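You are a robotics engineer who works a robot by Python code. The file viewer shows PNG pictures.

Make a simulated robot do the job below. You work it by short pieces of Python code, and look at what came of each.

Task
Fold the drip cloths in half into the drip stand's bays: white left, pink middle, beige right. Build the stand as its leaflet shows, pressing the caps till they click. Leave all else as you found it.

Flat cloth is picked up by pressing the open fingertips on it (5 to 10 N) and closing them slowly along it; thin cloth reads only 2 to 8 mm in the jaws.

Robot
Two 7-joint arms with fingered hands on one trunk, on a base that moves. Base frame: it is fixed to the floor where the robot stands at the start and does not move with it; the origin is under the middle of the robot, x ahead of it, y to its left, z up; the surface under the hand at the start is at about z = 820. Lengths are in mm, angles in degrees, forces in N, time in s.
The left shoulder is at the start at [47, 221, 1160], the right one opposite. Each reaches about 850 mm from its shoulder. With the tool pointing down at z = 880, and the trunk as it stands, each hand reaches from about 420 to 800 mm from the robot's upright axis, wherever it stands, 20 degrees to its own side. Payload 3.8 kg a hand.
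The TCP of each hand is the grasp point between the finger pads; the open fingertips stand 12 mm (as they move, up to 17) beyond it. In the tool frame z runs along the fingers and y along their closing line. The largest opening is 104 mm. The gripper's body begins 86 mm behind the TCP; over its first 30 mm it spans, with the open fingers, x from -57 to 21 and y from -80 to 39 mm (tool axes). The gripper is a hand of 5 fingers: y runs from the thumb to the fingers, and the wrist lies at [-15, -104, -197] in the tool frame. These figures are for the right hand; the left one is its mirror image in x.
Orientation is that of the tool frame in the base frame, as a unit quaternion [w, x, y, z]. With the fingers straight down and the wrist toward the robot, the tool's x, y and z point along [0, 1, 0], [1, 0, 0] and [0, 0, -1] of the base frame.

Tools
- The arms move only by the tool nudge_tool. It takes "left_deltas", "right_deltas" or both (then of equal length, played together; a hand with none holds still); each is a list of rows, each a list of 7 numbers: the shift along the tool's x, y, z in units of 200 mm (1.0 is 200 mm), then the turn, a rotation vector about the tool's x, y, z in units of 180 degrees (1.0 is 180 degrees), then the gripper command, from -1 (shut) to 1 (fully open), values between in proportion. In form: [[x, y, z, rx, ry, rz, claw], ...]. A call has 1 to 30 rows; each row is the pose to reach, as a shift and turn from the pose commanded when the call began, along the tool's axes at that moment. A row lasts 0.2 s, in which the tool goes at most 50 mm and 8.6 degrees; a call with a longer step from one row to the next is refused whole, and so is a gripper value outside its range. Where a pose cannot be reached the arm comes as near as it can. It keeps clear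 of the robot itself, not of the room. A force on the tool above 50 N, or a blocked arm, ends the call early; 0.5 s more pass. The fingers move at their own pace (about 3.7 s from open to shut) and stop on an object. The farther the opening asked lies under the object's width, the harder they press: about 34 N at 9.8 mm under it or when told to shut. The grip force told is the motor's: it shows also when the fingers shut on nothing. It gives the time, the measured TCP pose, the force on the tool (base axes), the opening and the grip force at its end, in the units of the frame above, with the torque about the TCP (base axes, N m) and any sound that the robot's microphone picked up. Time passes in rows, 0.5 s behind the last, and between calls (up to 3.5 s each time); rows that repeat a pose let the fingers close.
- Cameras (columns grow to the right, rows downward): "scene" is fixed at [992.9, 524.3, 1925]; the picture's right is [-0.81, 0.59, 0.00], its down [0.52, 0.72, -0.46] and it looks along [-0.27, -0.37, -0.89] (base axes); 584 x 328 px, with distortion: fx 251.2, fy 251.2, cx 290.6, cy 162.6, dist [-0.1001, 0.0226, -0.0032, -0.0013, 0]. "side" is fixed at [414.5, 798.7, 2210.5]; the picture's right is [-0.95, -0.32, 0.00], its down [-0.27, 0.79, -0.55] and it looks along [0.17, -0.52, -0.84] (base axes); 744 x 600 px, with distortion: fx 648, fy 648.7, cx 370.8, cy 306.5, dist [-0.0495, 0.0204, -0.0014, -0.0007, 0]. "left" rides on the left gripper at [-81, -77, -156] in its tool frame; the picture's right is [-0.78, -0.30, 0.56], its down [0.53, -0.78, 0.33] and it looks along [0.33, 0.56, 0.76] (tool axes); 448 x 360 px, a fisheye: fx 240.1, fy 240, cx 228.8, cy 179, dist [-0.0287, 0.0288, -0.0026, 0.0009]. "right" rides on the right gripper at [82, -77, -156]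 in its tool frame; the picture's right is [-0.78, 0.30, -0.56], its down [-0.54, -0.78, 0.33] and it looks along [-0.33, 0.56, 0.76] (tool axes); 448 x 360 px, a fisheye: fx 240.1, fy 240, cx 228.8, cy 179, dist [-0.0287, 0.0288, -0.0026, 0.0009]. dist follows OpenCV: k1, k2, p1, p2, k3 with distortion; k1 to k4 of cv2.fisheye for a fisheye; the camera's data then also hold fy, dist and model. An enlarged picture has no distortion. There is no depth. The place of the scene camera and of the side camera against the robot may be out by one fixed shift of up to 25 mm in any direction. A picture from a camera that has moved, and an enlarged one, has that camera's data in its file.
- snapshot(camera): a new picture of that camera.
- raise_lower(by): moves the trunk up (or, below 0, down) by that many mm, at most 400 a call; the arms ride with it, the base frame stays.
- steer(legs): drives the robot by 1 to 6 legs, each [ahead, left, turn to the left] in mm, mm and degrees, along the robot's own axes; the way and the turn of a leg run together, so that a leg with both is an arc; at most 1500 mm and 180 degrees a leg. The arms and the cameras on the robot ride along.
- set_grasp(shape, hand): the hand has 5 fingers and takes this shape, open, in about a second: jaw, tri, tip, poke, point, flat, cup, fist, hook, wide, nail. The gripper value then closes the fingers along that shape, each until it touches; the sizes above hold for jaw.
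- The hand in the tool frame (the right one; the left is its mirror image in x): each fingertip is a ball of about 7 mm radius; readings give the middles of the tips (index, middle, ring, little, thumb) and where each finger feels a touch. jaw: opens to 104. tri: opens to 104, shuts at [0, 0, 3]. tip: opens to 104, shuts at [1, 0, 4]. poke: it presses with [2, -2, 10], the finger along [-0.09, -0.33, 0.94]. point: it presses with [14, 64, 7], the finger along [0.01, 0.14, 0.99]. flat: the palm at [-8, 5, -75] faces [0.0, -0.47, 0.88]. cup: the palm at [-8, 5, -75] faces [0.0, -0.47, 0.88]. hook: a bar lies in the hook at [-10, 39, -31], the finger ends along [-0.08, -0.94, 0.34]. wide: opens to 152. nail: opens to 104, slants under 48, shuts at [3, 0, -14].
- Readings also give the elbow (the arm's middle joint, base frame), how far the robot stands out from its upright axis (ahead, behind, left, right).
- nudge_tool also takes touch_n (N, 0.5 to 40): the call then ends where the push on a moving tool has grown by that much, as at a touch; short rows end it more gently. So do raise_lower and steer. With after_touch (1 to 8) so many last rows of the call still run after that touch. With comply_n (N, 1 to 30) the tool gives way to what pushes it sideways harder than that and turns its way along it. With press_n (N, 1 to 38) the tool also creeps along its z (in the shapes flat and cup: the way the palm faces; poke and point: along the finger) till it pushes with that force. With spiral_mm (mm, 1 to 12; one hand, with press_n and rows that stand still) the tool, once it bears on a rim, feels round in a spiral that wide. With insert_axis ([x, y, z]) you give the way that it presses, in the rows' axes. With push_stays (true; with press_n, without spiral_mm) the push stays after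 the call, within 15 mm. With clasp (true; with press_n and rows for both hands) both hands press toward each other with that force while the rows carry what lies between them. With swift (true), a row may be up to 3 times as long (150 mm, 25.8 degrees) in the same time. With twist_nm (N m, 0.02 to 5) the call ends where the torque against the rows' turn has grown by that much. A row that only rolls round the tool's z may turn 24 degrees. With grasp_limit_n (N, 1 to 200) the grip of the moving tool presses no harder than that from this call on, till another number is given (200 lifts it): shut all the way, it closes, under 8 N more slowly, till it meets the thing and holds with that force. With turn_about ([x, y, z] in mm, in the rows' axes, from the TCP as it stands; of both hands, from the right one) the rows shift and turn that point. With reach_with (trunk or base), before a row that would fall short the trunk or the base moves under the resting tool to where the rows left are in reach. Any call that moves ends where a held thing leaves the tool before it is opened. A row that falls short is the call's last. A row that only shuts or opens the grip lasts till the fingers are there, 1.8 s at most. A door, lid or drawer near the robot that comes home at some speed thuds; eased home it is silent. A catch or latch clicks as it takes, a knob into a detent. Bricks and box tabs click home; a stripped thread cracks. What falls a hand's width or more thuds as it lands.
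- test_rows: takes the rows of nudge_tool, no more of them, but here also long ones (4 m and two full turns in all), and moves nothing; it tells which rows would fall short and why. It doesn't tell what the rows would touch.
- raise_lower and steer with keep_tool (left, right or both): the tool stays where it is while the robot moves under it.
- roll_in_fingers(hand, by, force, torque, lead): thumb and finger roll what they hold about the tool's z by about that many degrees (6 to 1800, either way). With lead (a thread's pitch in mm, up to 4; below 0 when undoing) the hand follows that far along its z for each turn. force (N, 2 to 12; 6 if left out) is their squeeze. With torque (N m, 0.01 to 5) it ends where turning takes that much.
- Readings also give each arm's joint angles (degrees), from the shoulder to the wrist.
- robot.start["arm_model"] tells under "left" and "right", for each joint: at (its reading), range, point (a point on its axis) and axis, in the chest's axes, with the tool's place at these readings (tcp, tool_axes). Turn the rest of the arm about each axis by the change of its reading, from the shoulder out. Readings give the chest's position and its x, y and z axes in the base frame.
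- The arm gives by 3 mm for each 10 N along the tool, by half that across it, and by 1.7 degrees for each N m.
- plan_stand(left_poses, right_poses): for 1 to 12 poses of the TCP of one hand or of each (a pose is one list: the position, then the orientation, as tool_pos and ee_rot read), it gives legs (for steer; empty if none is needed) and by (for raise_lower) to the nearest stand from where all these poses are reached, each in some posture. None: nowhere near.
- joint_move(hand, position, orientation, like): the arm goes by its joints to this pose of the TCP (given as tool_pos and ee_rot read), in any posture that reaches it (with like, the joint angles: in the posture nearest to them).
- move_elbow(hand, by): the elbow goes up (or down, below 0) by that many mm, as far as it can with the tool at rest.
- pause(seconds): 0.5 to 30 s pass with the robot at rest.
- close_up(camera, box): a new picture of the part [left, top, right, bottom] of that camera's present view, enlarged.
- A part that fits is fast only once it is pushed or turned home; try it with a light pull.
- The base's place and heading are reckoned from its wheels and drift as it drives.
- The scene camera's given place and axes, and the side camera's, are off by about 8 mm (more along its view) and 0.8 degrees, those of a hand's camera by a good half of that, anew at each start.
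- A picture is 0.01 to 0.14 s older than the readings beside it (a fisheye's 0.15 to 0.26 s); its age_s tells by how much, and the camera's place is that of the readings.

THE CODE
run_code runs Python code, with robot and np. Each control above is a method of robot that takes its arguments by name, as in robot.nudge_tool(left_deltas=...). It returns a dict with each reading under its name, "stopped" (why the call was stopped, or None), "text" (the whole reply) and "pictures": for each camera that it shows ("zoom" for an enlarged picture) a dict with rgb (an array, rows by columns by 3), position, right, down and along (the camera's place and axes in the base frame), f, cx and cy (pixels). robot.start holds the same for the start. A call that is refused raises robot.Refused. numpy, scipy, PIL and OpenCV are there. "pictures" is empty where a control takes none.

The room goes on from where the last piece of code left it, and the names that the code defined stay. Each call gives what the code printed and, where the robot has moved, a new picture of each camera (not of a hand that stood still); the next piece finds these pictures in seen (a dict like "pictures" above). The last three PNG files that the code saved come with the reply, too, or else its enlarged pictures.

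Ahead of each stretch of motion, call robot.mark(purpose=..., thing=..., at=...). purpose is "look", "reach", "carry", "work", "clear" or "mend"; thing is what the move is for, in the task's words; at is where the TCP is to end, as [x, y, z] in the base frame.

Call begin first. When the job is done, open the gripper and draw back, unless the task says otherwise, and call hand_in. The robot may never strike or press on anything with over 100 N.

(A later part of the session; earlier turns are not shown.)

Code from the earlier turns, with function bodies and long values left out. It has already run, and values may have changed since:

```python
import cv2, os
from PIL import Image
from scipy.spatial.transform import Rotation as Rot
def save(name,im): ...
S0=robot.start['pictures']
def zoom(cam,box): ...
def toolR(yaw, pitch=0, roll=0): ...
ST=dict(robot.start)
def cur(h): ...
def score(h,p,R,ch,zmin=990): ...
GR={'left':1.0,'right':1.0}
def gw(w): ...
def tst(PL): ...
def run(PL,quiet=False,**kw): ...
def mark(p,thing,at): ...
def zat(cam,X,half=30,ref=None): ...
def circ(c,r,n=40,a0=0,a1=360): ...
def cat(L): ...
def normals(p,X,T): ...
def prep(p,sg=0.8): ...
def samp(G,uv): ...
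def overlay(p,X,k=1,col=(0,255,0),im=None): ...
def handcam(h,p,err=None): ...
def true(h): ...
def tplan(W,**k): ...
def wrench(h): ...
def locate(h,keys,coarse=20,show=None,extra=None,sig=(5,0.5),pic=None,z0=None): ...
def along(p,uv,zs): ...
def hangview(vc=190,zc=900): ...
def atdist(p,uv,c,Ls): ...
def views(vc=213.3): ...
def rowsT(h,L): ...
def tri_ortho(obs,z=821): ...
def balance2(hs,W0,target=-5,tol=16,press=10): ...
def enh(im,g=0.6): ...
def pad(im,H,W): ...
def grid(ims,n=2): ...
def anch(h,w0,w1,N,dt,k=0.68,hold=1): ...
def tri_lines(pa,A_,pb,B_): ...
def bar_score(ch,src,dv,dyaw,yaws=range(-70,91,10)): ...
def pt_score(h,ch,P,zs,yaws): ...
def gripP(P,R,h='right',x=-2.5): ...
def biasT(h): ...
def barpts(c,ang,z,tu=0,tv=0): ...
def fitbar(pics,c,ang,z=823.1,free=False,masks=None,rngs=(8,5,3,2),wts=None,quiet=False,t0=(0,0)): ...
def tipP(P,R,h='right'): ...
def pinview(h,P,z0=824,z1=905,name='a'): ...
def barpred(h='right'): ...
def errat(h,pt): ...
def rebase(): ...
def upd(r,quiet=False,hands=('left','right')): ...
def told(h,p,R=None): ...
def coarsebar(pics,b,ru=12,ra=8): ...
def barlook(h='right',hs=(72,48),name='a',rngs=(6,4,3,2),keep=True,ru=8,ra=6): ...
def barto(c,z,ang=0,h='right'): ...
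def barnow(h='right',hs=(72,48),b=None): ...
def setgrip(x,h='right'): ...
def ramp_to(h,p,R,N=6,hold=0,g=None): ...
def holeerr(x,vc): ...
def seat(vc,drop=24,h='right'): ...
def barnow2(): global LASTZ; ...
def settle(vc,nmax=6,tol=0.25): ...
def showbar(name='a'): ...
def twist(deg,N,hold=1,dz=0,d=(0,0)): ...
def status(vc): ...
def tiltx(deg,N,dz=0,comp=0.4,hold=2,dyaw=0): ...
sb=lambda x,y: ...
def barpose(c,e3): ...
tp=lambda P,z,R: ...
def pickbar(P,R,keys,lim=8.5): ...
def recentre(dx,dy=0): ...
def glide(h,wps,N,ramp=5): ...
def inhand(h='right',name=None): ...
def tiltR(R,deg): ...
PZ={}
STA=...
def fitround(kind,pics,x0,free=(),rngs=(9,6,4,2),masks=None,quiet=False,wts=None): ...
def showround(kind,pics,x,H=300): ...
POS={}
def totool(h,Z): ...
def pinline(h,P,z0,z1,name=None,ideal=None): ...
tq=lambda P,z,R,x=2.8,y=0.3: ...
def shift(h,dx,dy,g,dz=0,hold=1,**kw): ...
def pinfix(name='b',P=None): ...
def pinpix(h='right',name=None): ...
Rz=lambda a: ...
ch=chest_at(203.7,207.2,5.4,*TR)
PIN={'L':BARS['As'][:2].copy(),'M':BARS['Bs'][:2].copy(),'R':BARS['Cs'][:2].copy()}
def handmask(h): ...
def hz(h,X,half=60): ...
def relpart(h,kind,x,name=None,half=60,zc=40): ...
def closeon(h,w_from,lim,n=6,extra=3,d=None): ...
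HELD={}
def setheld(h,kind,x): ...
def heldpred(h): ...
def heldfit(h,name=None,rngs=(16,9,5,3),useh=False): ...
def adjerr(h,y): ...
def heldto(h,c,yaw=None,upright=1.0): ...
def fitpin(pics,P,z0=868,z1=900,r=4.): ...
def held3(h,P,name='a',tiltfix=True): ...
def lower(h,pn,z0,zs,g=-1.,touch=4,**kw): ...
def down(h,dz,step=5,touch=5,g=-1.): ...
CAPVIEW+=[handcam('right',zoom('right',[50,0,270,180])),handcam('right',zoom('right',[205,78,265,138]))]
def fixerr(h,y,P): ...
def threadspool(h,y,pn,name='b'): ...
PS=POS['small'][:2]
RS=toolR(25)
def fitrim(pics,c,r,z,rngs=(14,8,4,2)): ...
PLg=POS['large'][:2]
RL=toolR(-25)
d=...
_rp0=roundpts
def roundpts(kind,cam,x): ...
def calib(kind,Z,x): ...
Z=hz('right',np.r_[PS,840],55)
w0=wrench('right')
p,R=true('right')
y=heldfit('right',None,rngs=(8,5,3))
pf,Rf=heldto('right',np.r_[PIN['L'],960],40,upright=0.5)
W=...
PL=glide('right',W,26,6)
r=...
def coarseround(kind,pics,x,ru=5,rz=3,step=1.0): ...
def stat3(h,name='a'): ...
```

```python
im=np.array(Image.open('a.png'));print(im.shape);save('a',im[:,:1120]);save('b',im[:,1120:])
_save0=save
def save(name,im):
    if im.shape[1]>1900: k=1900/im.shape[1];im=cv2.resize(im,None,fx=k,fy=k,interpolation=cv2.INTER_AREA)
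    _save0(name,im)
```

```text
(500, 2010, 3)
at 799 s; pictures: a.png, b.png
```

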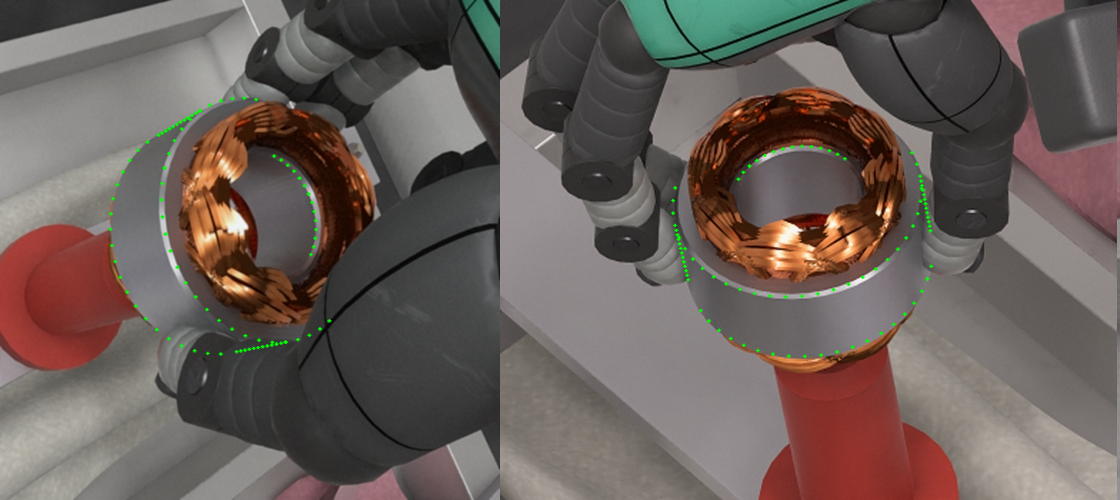

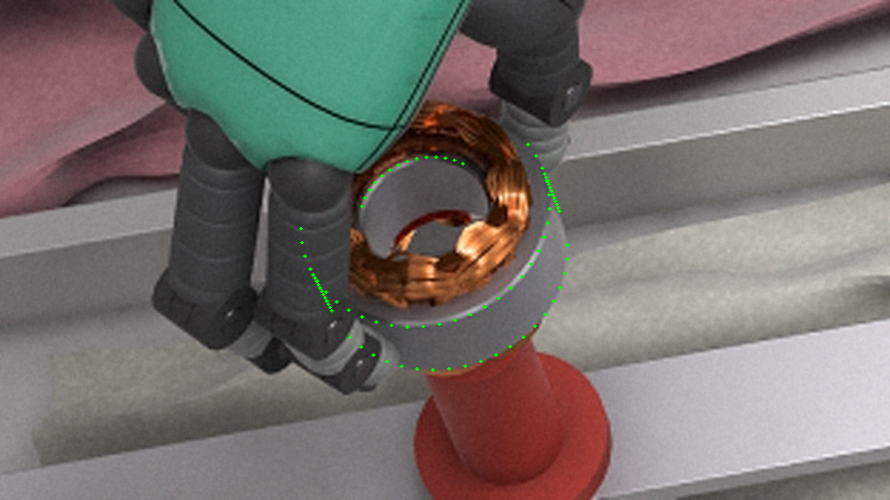

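```python
adjerr('right',np.array([803.3,394.3,960.5,1.5,0.0]))
r=lower('right',np.array([805.2,393.0]),955,[950,945,940,936,932,927,922,917,912],touch=5)
if not r['stopped']:
    down('right',912-872.6+2,touch=7)
x=heldpred('right');print(x.round(1),wrench('right').round(2));F=[zat('side',x[:3]+[0,0,25],34,S0['side']),zat('scene',x[:3]+[0,0,25],26,S0['scene'])]
yf=coarseround('small',F,x,2,4);y2=fitround('small',F,yf,free=('z','t'),rngs=(4,2));save('a',np.hstack([i[:500] for i in showround('small',F,y2,500)]))
```

```text
held: bottom in tool [ 0.5 -0.3 25.4] axis [-0.01, 0.024, -1.0]
None dF [ 1.7 -0.1  0.5] bottom [804.6 392.8 911.6   0.4  -0.3] w 43.1
None dF [1.2 0.3 4.7] dz -38.6 w 43.1
[804.5 392.6 873.    0.2  -0.2] [ 1.4  0.6  0.5 -0.   0.1  0. ]
small [804.64, 395.16, 872.22, 1.36, 3.57] n [59, 56] med 0.7
at 807 s; pictures: scene, right, side, a.png
```

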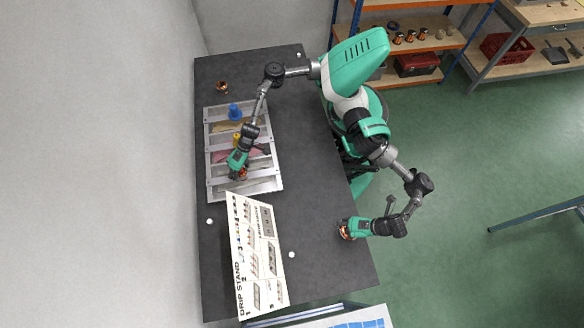

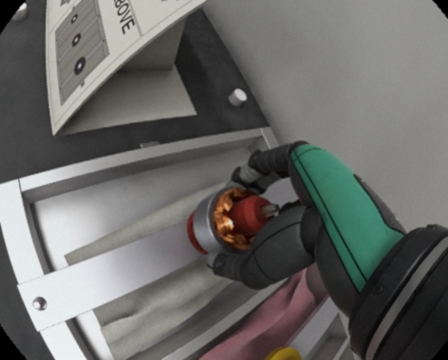

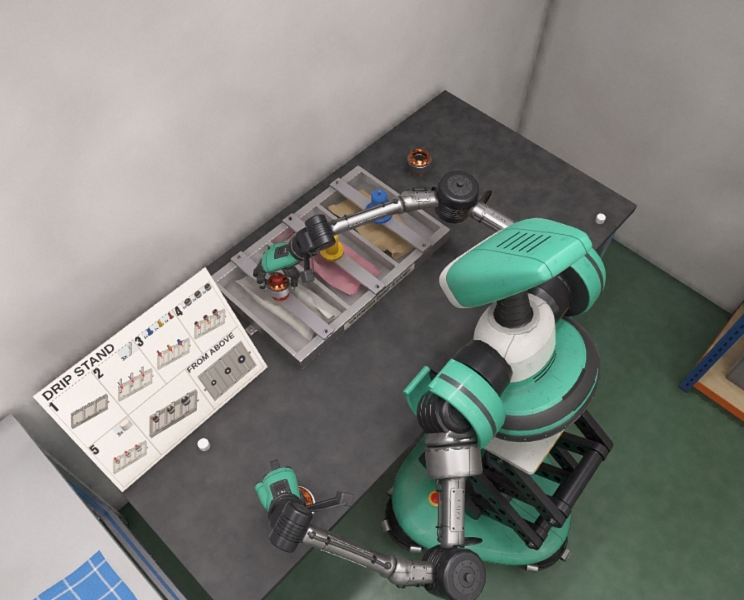

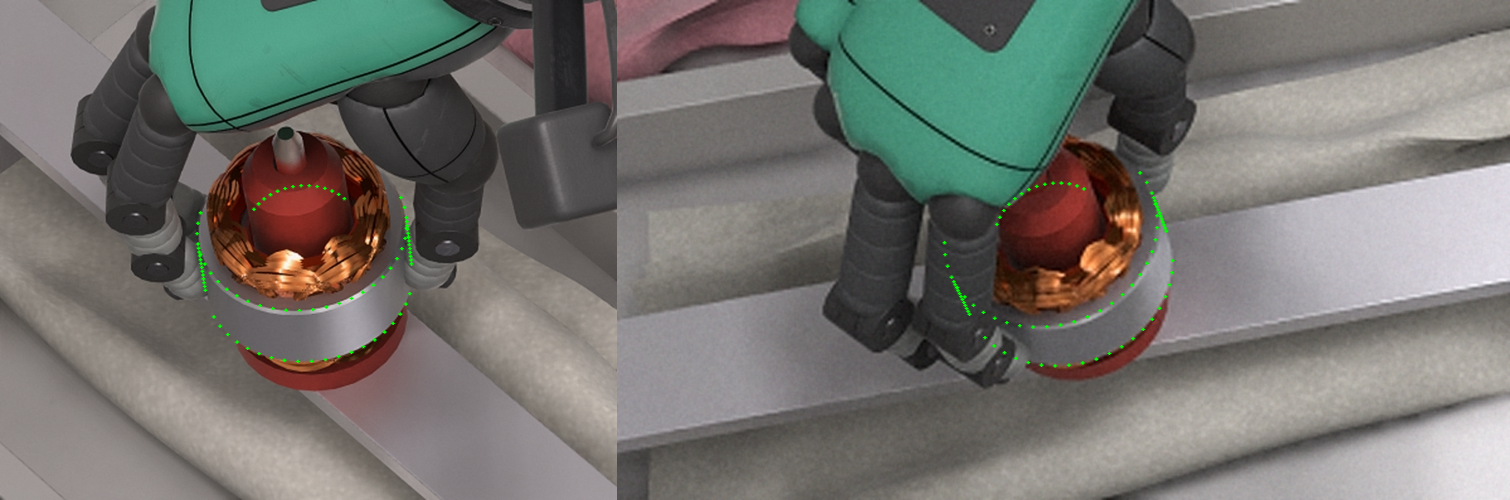

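```python
locate('right',['tray','bars'],3,z0=-1.5);CAPVIEW+=[handcam('right',zoom('right',[50,0,270,180])),handcam('right',zoom('right',[208,68,268,128]))]
p,R=true('right');p0,R0=cur('right');PM=POS['medium'][:2];RM=toolR(12)
mark('clear','small stator',p+[0,0,85])
r=run({'right':[(p0,R0,gw(56)),(p0,R0,gw(66)),(p0,R0,gw(74)),(p0+[0,0,2],R0,gw(76))]},quiet=True);print(ST['right_grip_width'])
assert ST['right_grip_width']>64
W=[(p+[0,0,45],R,gw(78)),(p+[0,-4,82],R,gw(80)),(np.array([810,300,998.]),toolR(36),gw(84)),(np.array([830,40,998.]),toolR(24),gw(88)),(np.array([858,-150,965.]),toolR(14),gw(92)),(np.r_[PM,910],RM,gw(92))]
PL=tplan({'right':W},hold=1)
if tst(PL):
    mark('reach','medium stator',np.r_[PM,846]);r=run(PL);locate('right',['tray','bars'],8,z0=-1.5,show='b')
    STA['medium'].update(z0=14,ri=19.3)
    Z=hz('right',np.r_[PM,845],55);yc=coarseround('medium',[Z],POS['medium'],6,0);y=fitround('medium',[Z],yc,rngs=(3,2));calib('medium',Z,y);save('a',overlay(Z,roundpts('medium',Z['position'],y)[0],1.5))
```

```text
right err [  2.5 -21.2  -1.8] [0.45, 0.43, -1.0] pts 303 / 332 med px 0.27 true [804.8 390.9 898.1]
77.3
test 20 rows: every row is in reach
t 819.1 stopped None base [203.7 207.2] 5.4
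  right [ 874.  -182.7  912.3] yaw 13.1 z [0.005, -0.004, -1.0] F [ 2.  -0.6  0.7] w 91.8 gf 0.0 q [106, 70, -83, 77, 89, -61, -1] el [ 451. -259. 1062.]
right err [-10.3 -24.5  -1.2] [0.33, 0.08, -1.02] pts 205 / 228 med px 0.23 true [ 863.7 -207.2  911.1]
medium [866.61, -204.68, 815.0, 0.0, 0.0] n [82] med 0.61
[(np.float32(7.2), np.float64(13.5)), (np.float32(7.1), np.float64(13.75)), (np.float32(7.0), np.float64(13.25)), (np.float32(6.9), np.float64(14.0))] [(np.float32(12.0), np.float64(20.6)), (np.float32(12.0), np.float64(20.5)), (np.float32(12.0), np.float64(20.4)), (np.float32(12.0), np.float64(20.3)), (np.float32(12.0), np.float64(20.2)), (np.float32(12.0), np.float64(20.1)), (np.float32(12.0), np.float64(20.0)), (np.float32(12.0), np.float64(19.9))]
at 821 s; pictures: scene, right, side, b.png, a.png
```

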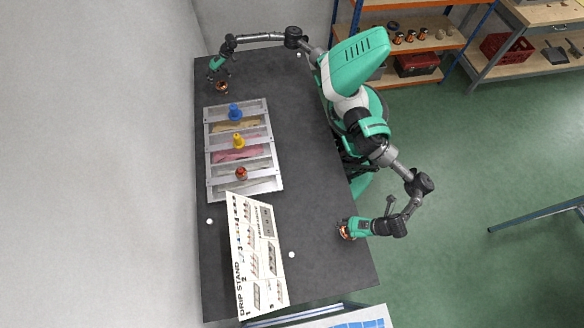

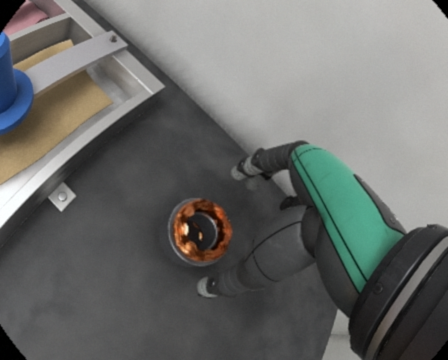

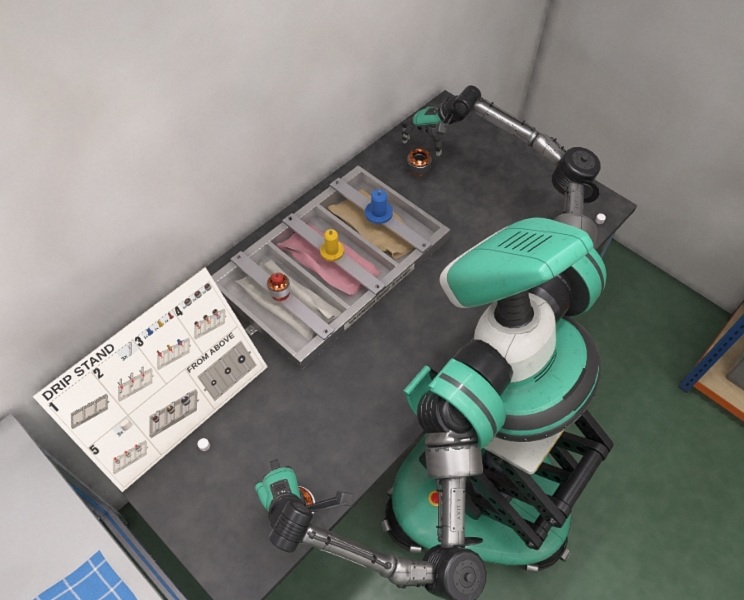

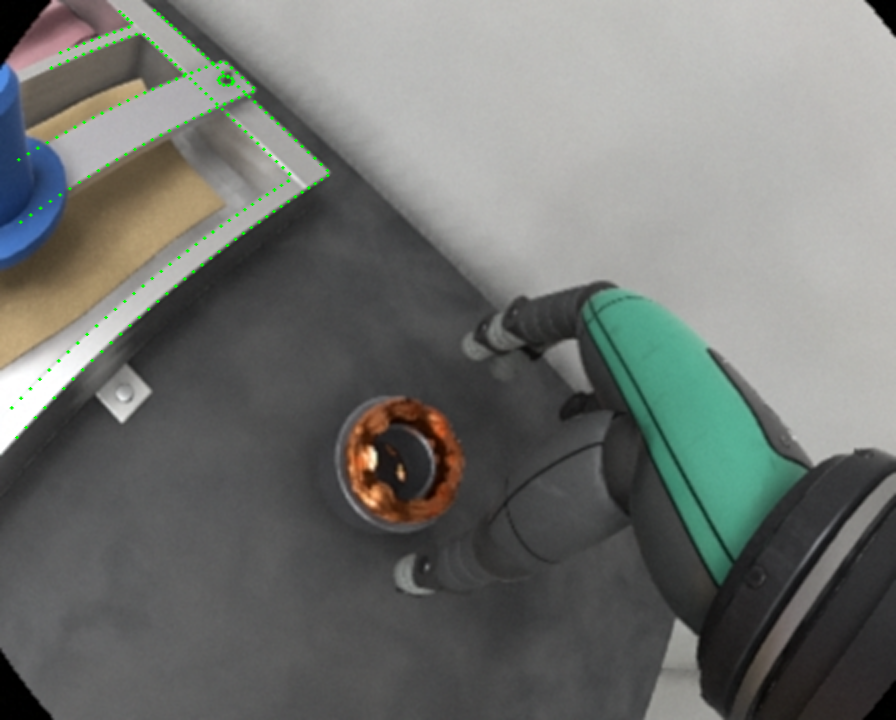

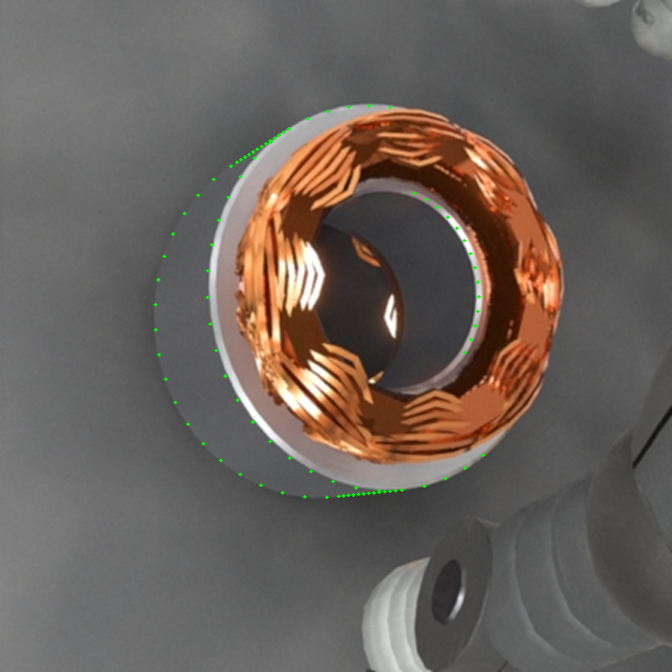

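```python
STA['medium'].update(z0=13.5,ri=19.6);fixerr('right',y,PM)
r=run(tplan({'right':[(np.r_[PM,880],RM,gw(90)),(np.r_[PM,847],RM,gw(86))]},v=12,hold=1),quiet=True)
Z=hz('right',np.r_[PM,845],70);yc=coarseround('medium',[Z],POS['medium'],4,0,0.5);y=fitround('medium',[Z],yc,rngs=(3,2));save('a',overlay(Z,roundpts('medium',Z['position'],y)[0],1.5))
fixerr('right',y,PM);p,R=true('right');d=R.T@(np.r_[PM,p[2]]-p);print(d);assert np.hypot(*d[:2])<4
w0=wrench('right');closeon('right',80,30,n=6,extra=3,d=(d[0]+0.3,d[1]-0.3))
assert all(ST['right_touch'][i] is not None for i in(0,1,4))
setheld('right','medium',np.r_[PM,815,0,0]);p,R=true('right')
mark('carry','medium stator to the yellow spool',np.r_[PIN['M'],905])
r=run(glide('right',[(p+[0,0,18],R,-1.)],4,2),quiet=True);print(r['stopped'],(wrench('right')-w0).round(2),ST['right_grip_width'],ST['right_gripper_force'],ST['right_touch']);yh,yf,y2=stat3('right','b')
```

```text
medium [865.61, -204.26, 815.0, 0.0, 0.0] n [64] med 0.61
[-0.3 -0.1 -0. ]
t 829.5 stopped None base [203.7 207.2] 5.4
  right [ 876.9 -179.5  848.2] yaw 13.3 z [0.005, -0.004, -1.0] F [0.6 0.1 0.3] w 55.7 gf 29.9 q [103, 71, -89, 78, 90, -52, -1] el [ 451. -259. 1050.]
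  >> right_touch: [[7.3, 34.3, 3.6], [-9.3, 34.4, 3.6], -, -, [-0.1, -32.4, 2.5]]
[[8.1, 39.1, 4.8], [-8.6, 37.8, 4.1], [-26.1, -4.4, -64.9], [-37.6, -6.0, -71.5], [0.9, -37.4, 3.1]]
held: bottom in tool [-0.7 -0.  32. ] axis [0.001, 0.003, -1.0]
None [ 0.   0.5 -8.2 -0.  -0.  -0. ] 54.9 30.5 [[5.9, 35.5, 4.5], [-9.1, 33.5, 3.9], None, None, [1.3, -32.8, 2.7]]
medium [864.64, -204.85, 832.6, 1.14, 0.08] n [49] med 0.37
medium [865.33, -205.41, 830.58, 1.14, 0.09] n [64, 85] med 0.87
medium [865.39, -204.34, 830.5, 0.91, 1.72] n [67, 84] med 0.38
  pred [864.8, -204.2, 832.6, 0.1, -0.1]
at 834 s; pictures: scene, right, side, a.png, b.png
```

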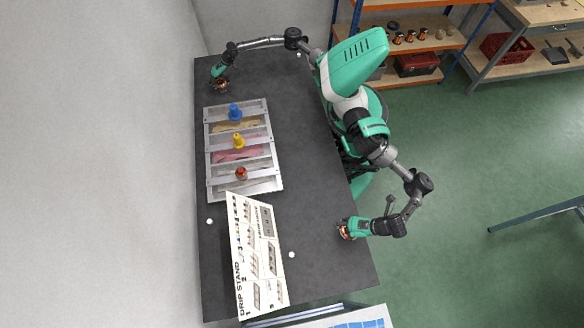

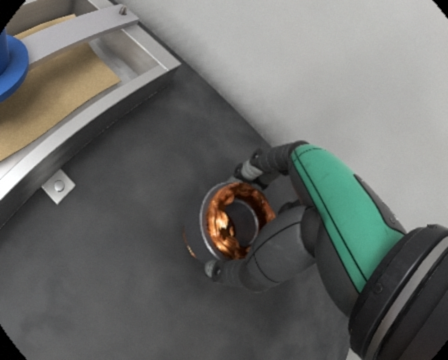

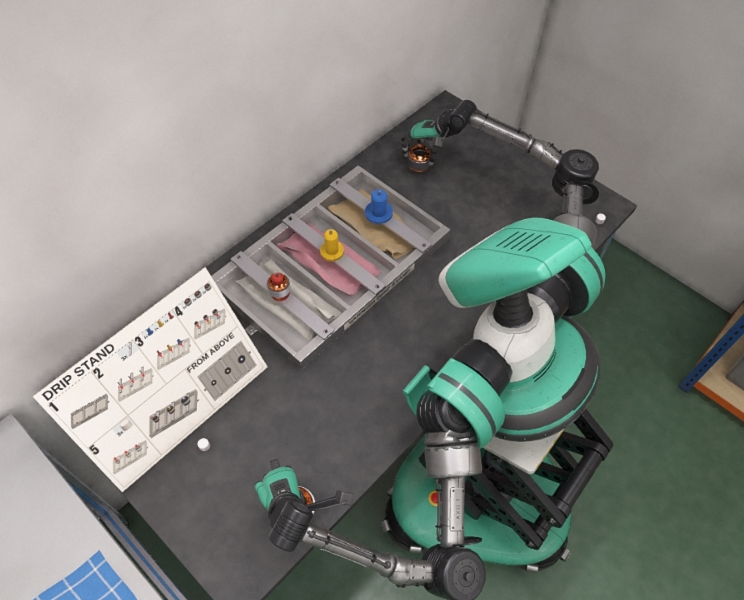

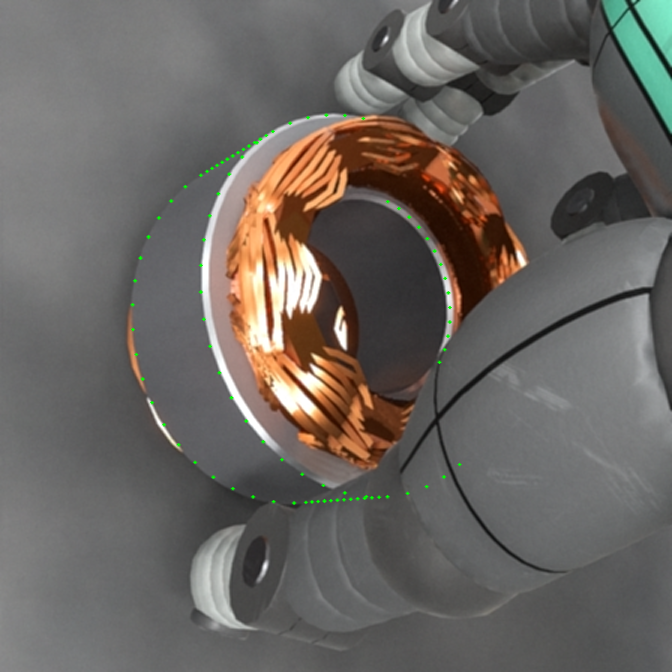

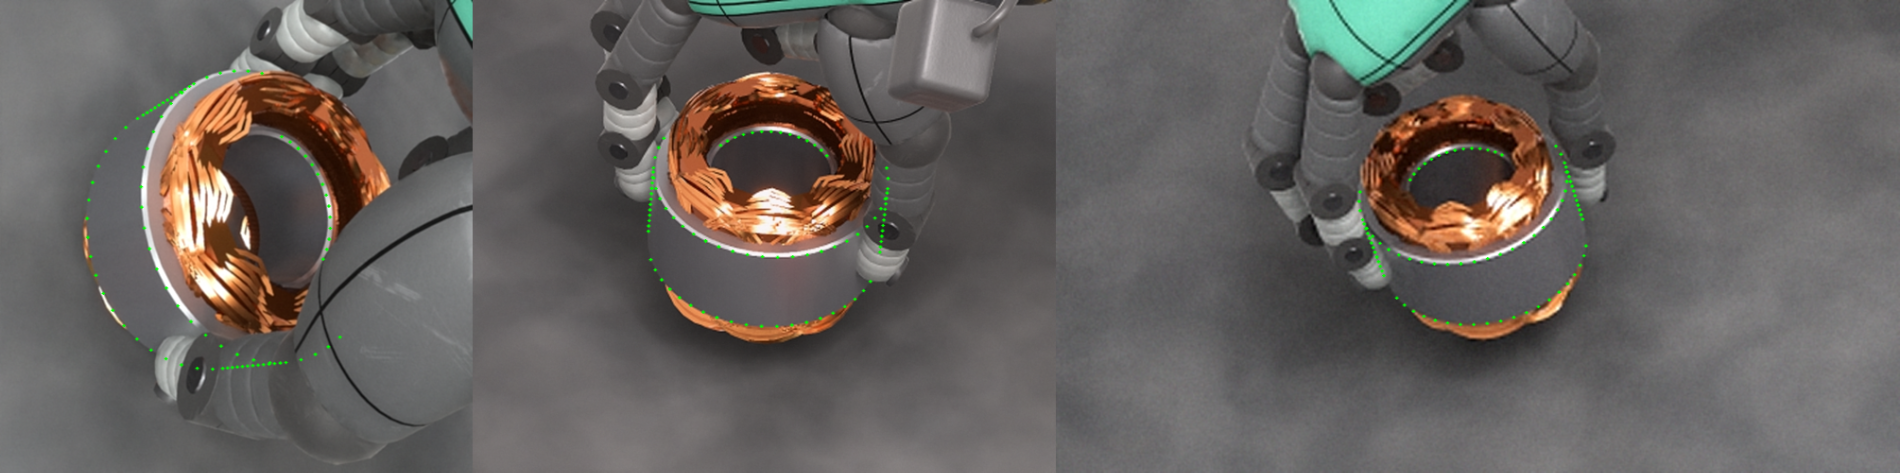

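```python
adjerr('right',np.array([865.2,-204.7,831.0,0.8,0.6]))
pf,Rf=heldto('right',np.r_[PIN['M'],960],22,upright=1.0)
W=[(np.array([863,-192,905.]),RM,-1.),(np.array([853,-130,972.]),toolR(15),-1.),(np.array([833,-20,1004.]),toolR(18),-1.),(np.array([810,140,1005.]),Rf,-1.),(pf,Rf,-1.)]
PL=glide('right',W,22,6);PL['right']+=[PL['right'][-1]]
if tst(PL):
    r=run(PL);locate('right',['tray','bars'],8,z0=-2.);yh,yf,y2=stat3('right')
```

```text
held: bottom in tool [-0.3 -0.3 33.6] axis [-0.014, 0.013, -1.0]
test 23 rows: every row is in reach
t 841.3 stopped None base [203.7 207.2] 5.4
  right [807.6 238.1 993.4] yaw 22.8 z [0.018, -0.015, -1.0] F [ 1.2 -0.5 -7.9] w 54.7 gf 29.9 q [120, 30, -87, 92, 76, -75, 47] el [ 570. -103. 1125.]
  >> right_touch: [[7.2, 34.8, 3.9], [-8.5, 34.2, 4.1], -, -, [0.2, -33.4, 3.0]]
right err [ -1.6 -21.9  -1.2] [0.69, 0.33, -0.96] pts 591 / 698 med px 0.2 true [806.1 216.1 992.2]
medium [806.65, 216.18, 958.59, 0.68, 1.2] n [49] med 0.47
medium [805.74, 216.4, 957.96, 0.68, 1.2] n [60, 56] med 0.6
medium [805.66, 216.75, 958.13, 0.58, 1.52] n [56, 52] med 0.49
  pred [806.2, 215.6, 958.6, 0.3, 0.3]
at 844 s; pictures: scene, right, side, a.png
```

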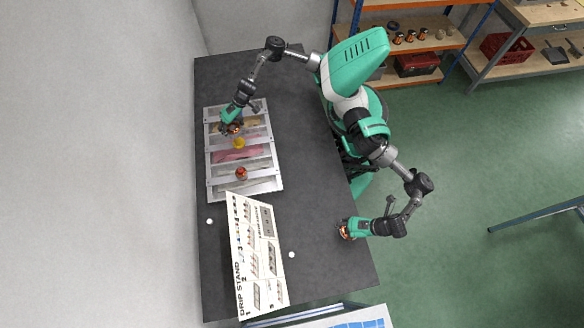

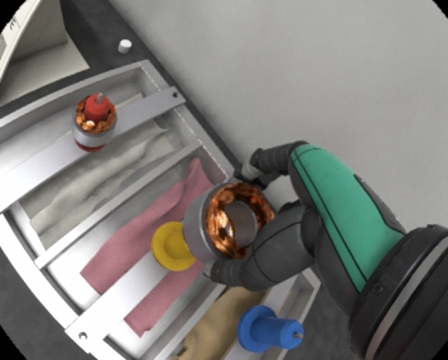

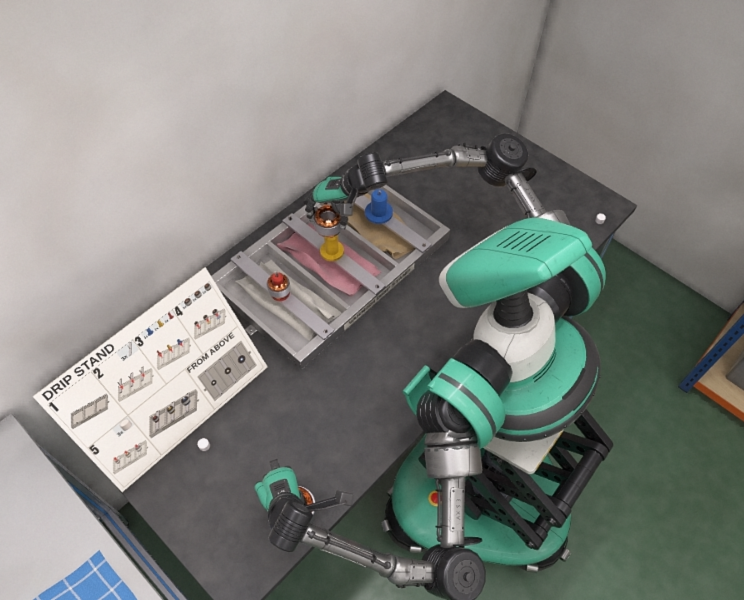

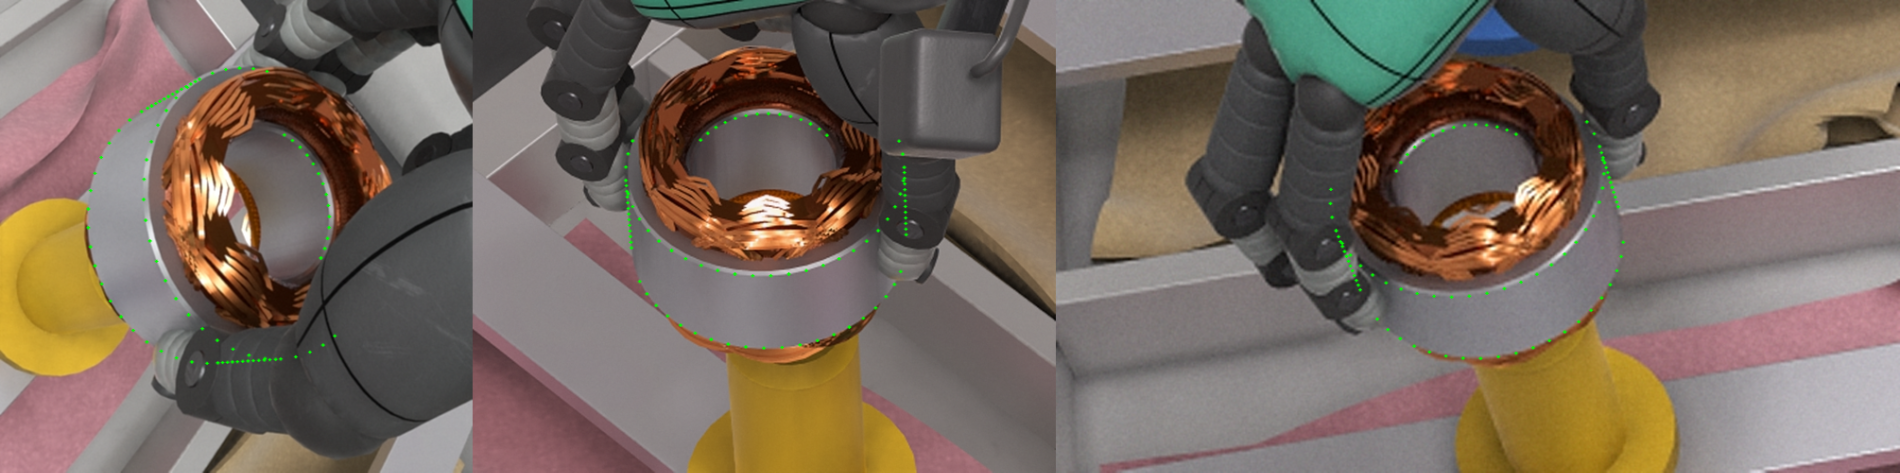

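```python
adjerr('right',np.array([805.8,216.4,958.1,0.6,1.1]))
r=lower('right',np.array([803.3,213.1]),954,[950,945,940,936,932,927,922,917,912],touch=6)
if not r['stopped']:
    down('right',912-872.6+3,touch=11)
x=heldpred('right');print(x.round(1),wrench('right').round(2));F=[zat('side',x[:3]+[0,0,25],34,S0['side']),zat('scene',x[:3]+[0,0,25],26,S0['scene'])]
yf=coarseround('medium',F,x,2,4);y2=fitround('medium',F,yf,free=('z',),rngs=(4,2));save('a',np.hstack([i[:500] for i in showround('medium',F,y2,500)]))
```

```text
held: bottom in tool [ 0.3 -0.3 34.1] axis [-0.029, 0.012, -0.999]
None dF [-1.3  0.4  0.3] bottom [803.  212.8 912.1   0.1  -0.1] w 54.7
None dF [0.1 0.8 2.8] dz -40.5 w 54.5
[803.2 212.8 871.6  -0.1  -0. ] [ 0.   0.7 -4.8 -0.   0.  -0. ]
medium [803.44, 213.01, 871.42, -0.05, -0.03] n [51, 48] med 0.89
at 853 s; pictures: scene, right, side, a.png
```

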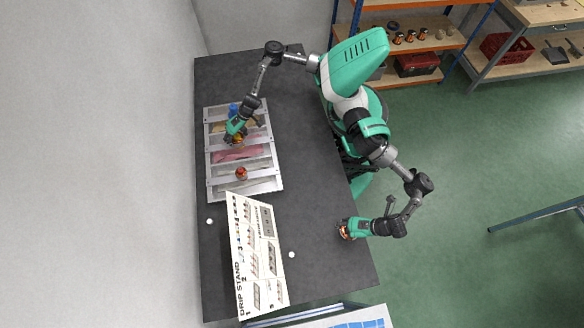

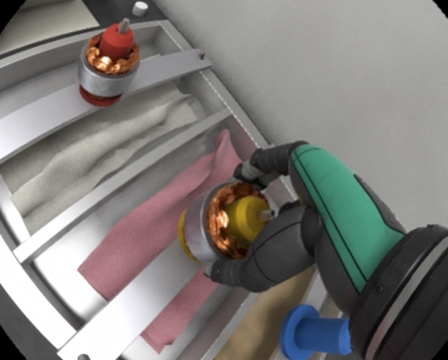

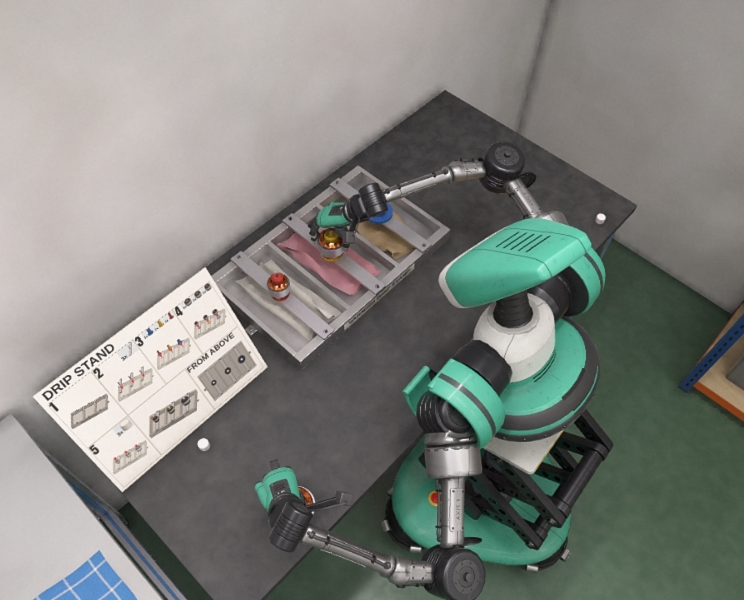

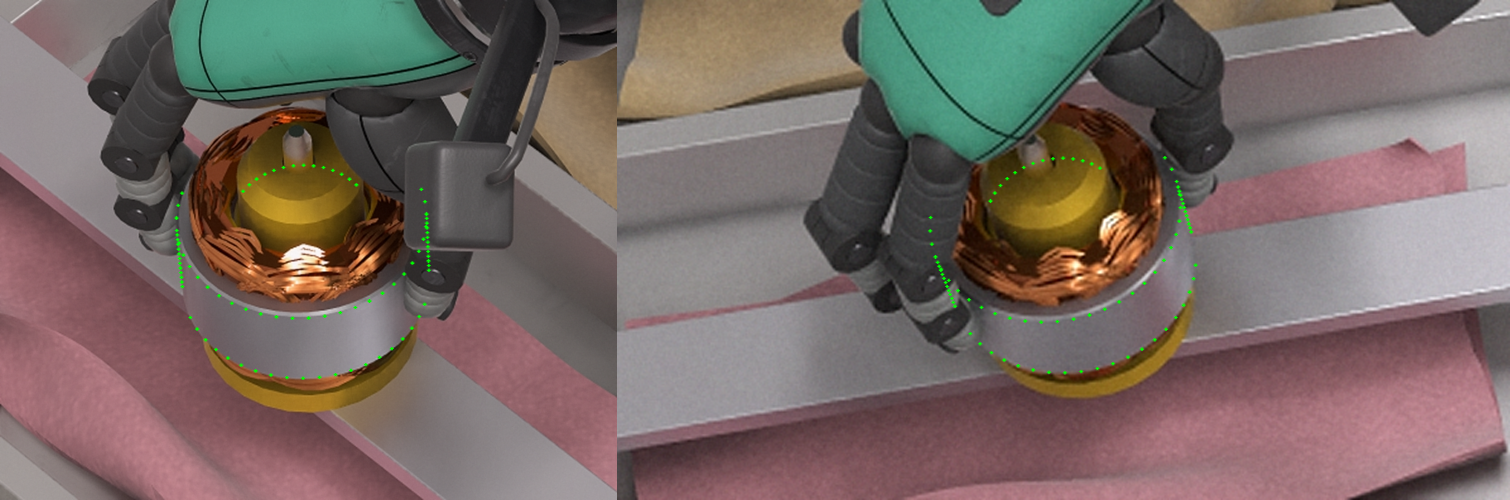

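```python
locate('left',['leaf','table','tray'],5,z0=-2.5)
STA['large'].update(z0=15,ri=23.5,ro=41.7,z1=45.2)
Z=hz('left',np.r_[PLg,850],60);yc=coarseround('large',[Z],POS['large'],5,0);y=fitround('large',[Z],yc,rngs=(3,2));calib('large',Z,y);save('a',overlay(Z,roundpts('large',Z['position'],y)[0],1.5));yL=y
_rp1=roundpts
CAP=dict(r=12.,h=19.)
def roundpts(kind,cam,x):
    if kind!='cap': return _rp1(kind,cam,x)
    R=Rot.from_euler('YX',x[3:5],degrees=True).as_matrix();c=R.T@(np.asarray(cam)-x[:3]);az=np.degrees(np.arctan2(c[1],c[0]));d=np.hypot(c[0],c[1]);r=CAP['r'];H=CAP['h'];L=[]
    for s in(-1,1):
        a=np.radians(az)+s*np.arccos(min(r/d,.99));t=np.linspace(2,H-2,8);L.append((np.c_[np.full(8,r*np.cos(a)),np.full(8,r*np.sin(a)),t],np.tile([0,0,1.],(8,1))))
    L+=[circ((0,0,0),r,18,az-80,az+88),circ((0,0,H),r,18,az+100,az+268)]
    X,T=cat(L);return X@R.T+x[:3],T@R.T
rows=[]
for k,c in dict(cap1=(365.8,-407.7),cap2=(649,772)).items():
    X=np.array([c[0],c[1],825.]);PZ[k]=(zat('side',X,16,S0['side']),zat('scene',X,12,S0['scene']))
    POS[k]=fitround('cap',PZ[k],[*c,815],rngs=(20,12,6,3));fitround('cap',PZ[k],POS[k],free=('z',));rows.append(np.hstack([i[:300] for i in showround('cap',PZ[k],POS[k])]))
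save('b',np.hstack(rows))
for nm,h,P_,zs in (('cap1','right',(365.8+17,-407.7+14),(830,900)),('cap2','left',(649-4,772+13),(830,)),('mid','left',(804+3,213+16),(955,)),('rpin','right',(804+6,33+22),(955,))):
  for z in zs: print(nm,z,[(yaw,round(score(h,np.r_[P_,z],toolR(yaw),ch,900))) for yaw in (-70,-55,-40,-25,-10,5,20,35,50)])
```

```text
left err [  4.9 -12.7  -3. ] [-0.3, -0.44, -0.72] pts 287 / 311 med px 0.26 true [396.  729.2 920.6]
large [394.52, 728.33, 815.0, 0.0, 0.0] n [68] med 0.63
[(np.float32(7.8), np.float64(10.25)), (np.float32(7.7), np.float64(10.5)), (np.float32(7.7), np.float64(10.0)), (np.float32(7.6), np.float64(10.75))] [(np.float32(12.0), np.float64(22.9)), (np.float32(12.0), np.float64(22.8)), (np.float32(12.0), np.float64(22.7)), (np.float32(11.9), np.float64(23.0)), (np.float32(11.8), np.float64(23.5)), (np.float32(11.7), np.float64(23.6)), (np.float32(11.7), np.float64(23.4)), (np.float32(11.7), np.float64(23.1))]
cap [365.47, -406.25, 815.0, 0.0, -0.0] n [39, 36] med 0.59
cap [365.94, -408.15, 813.01, -0.0, -0.0] n [36, 35] med 0.36
cap [650.75, 771.71, 815.0, 0.0, 0.0] n [38, 52] med 1.05
cap [651.06, 771.62, 811.43, 0.0, 0.0] n [39, 52] med 0.32
cap1 830 [(-70, 10), (-55, 13), (-40, 18), (-25, 23), (-10, 25), (5, 23), (20, 20), (35, 18), (50, 18)]
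cap1 900 [(-70, 11), (-55, 14), (-40, 18), (-25, 24), (-10, 18), (5, 17), (20, 13), (35, 9), (50, 11)]
cap2 830 [(-70, 20), (-55, 32), (-40, 38), (-25, 45), (-10, 49), (5, 45), (20, 40), (35, 36), (50, 35)]
mid 955 [(-70, 39), (-55, 47), (-40, 48), (-25, 47), (-10, 42), (5, 38), (20, 33), (35, 25), (50, 20)]
rpin 955 [(-70, 18), (-55, 18), (-40, 26), (-25, 28), (-10, 32), (5, 36), (20, 38), (35, 42), (50, 44)]
at 858 s; pictures: a.png, b.png
```

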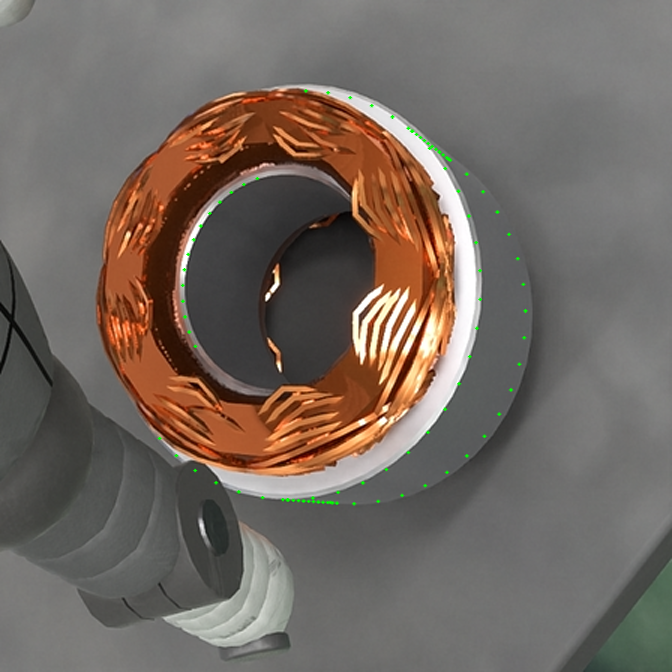

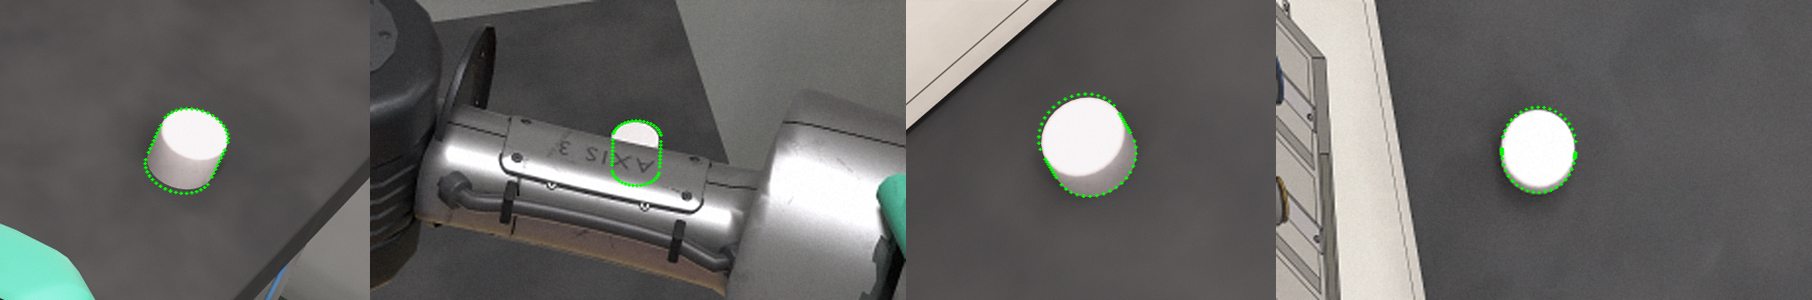

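```python
STA['large'].update(z0=11,ri=23.0);Z=hz('left',np.r_[PLg,850],60);y=fitround('large',[Z],yL,rngs=(4,2));fixerr('left',y,PLg)
p,R=true('right');p0,R0=cur('right');P1=np.array([365.7,-407.3]);R1=toolR(-18)
mark('clear','medium stator',p+[0,0,85])
r=run({'right':[(p0+[0,0,-1.5],R0,gw(66)),(p0+[0,0,-1.5],R0,gw(78)),(p0+[0,0,-1],R0,gw(88)),(p0+[0,0,1],R0,gw(90))]},quiet=True);print(ST['right_grip_width'])
assert ST['right_grip_width']>78
Wr=[(p+[0,0,45],R,gw(90)),(p+[0,-5,85],toolR(22),gw(90)),(np.array([775,40,1003.]),toolR(20),gw(75)),(np.array([660,-220,975.]),toolR(8),gw(55)),(np.array([470,-385,925.]),toolR(-10),gw(44)),(np.r_[P1,885],R1,gw(42))]
PLr=tplan({'right':Wr},hold=1);n=len(PLr['right'])
Ll=glide('left',[(np.r_[PLg,895],RL,1.),(np.r_[PLg,851.5],RL,1.)],12,3)['left'];Ll=[(*cur('left'),GR['left'])]*(n-14)+Ll+[Ll[-1]]*2
PL={'right':PLr['right'],'left':Ll}
if tst(PL):
    mark('reach','large stator',np.r_[PLg,851]);r=run(PL)
    Z=hz('left',np.r_[PLg,850],80);yc=coarseround('large',[Z],POS['large'],4,0,0.5);y=fitround('large',[Z],yc,rngs=(3,2));save('a',overlay(Z,roundpts('large',Z['position'],y)[0],1.5))
    p,R=true('left');d=R.T@(np.r_[y[:2],p[2]]-p);print(d,ST['left_fingertips'])
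```

```text
large [394.62, 728.27, 815.0, 0.0, 0.0] n [78] med 0.6
87.4
test 25 rows: right hand would fall short: row 23, 24, 25 (row 23: joint 1, 2 at its end (1 is at the shoulder); short by 41.0 mm and 3.0 degrees; another posture of the arm reaches the last pose; with reach_with the robot looks for a place from which the rows are in reach)
at 864 s; pictures: scene, right, side, 1754_zoom.png
```

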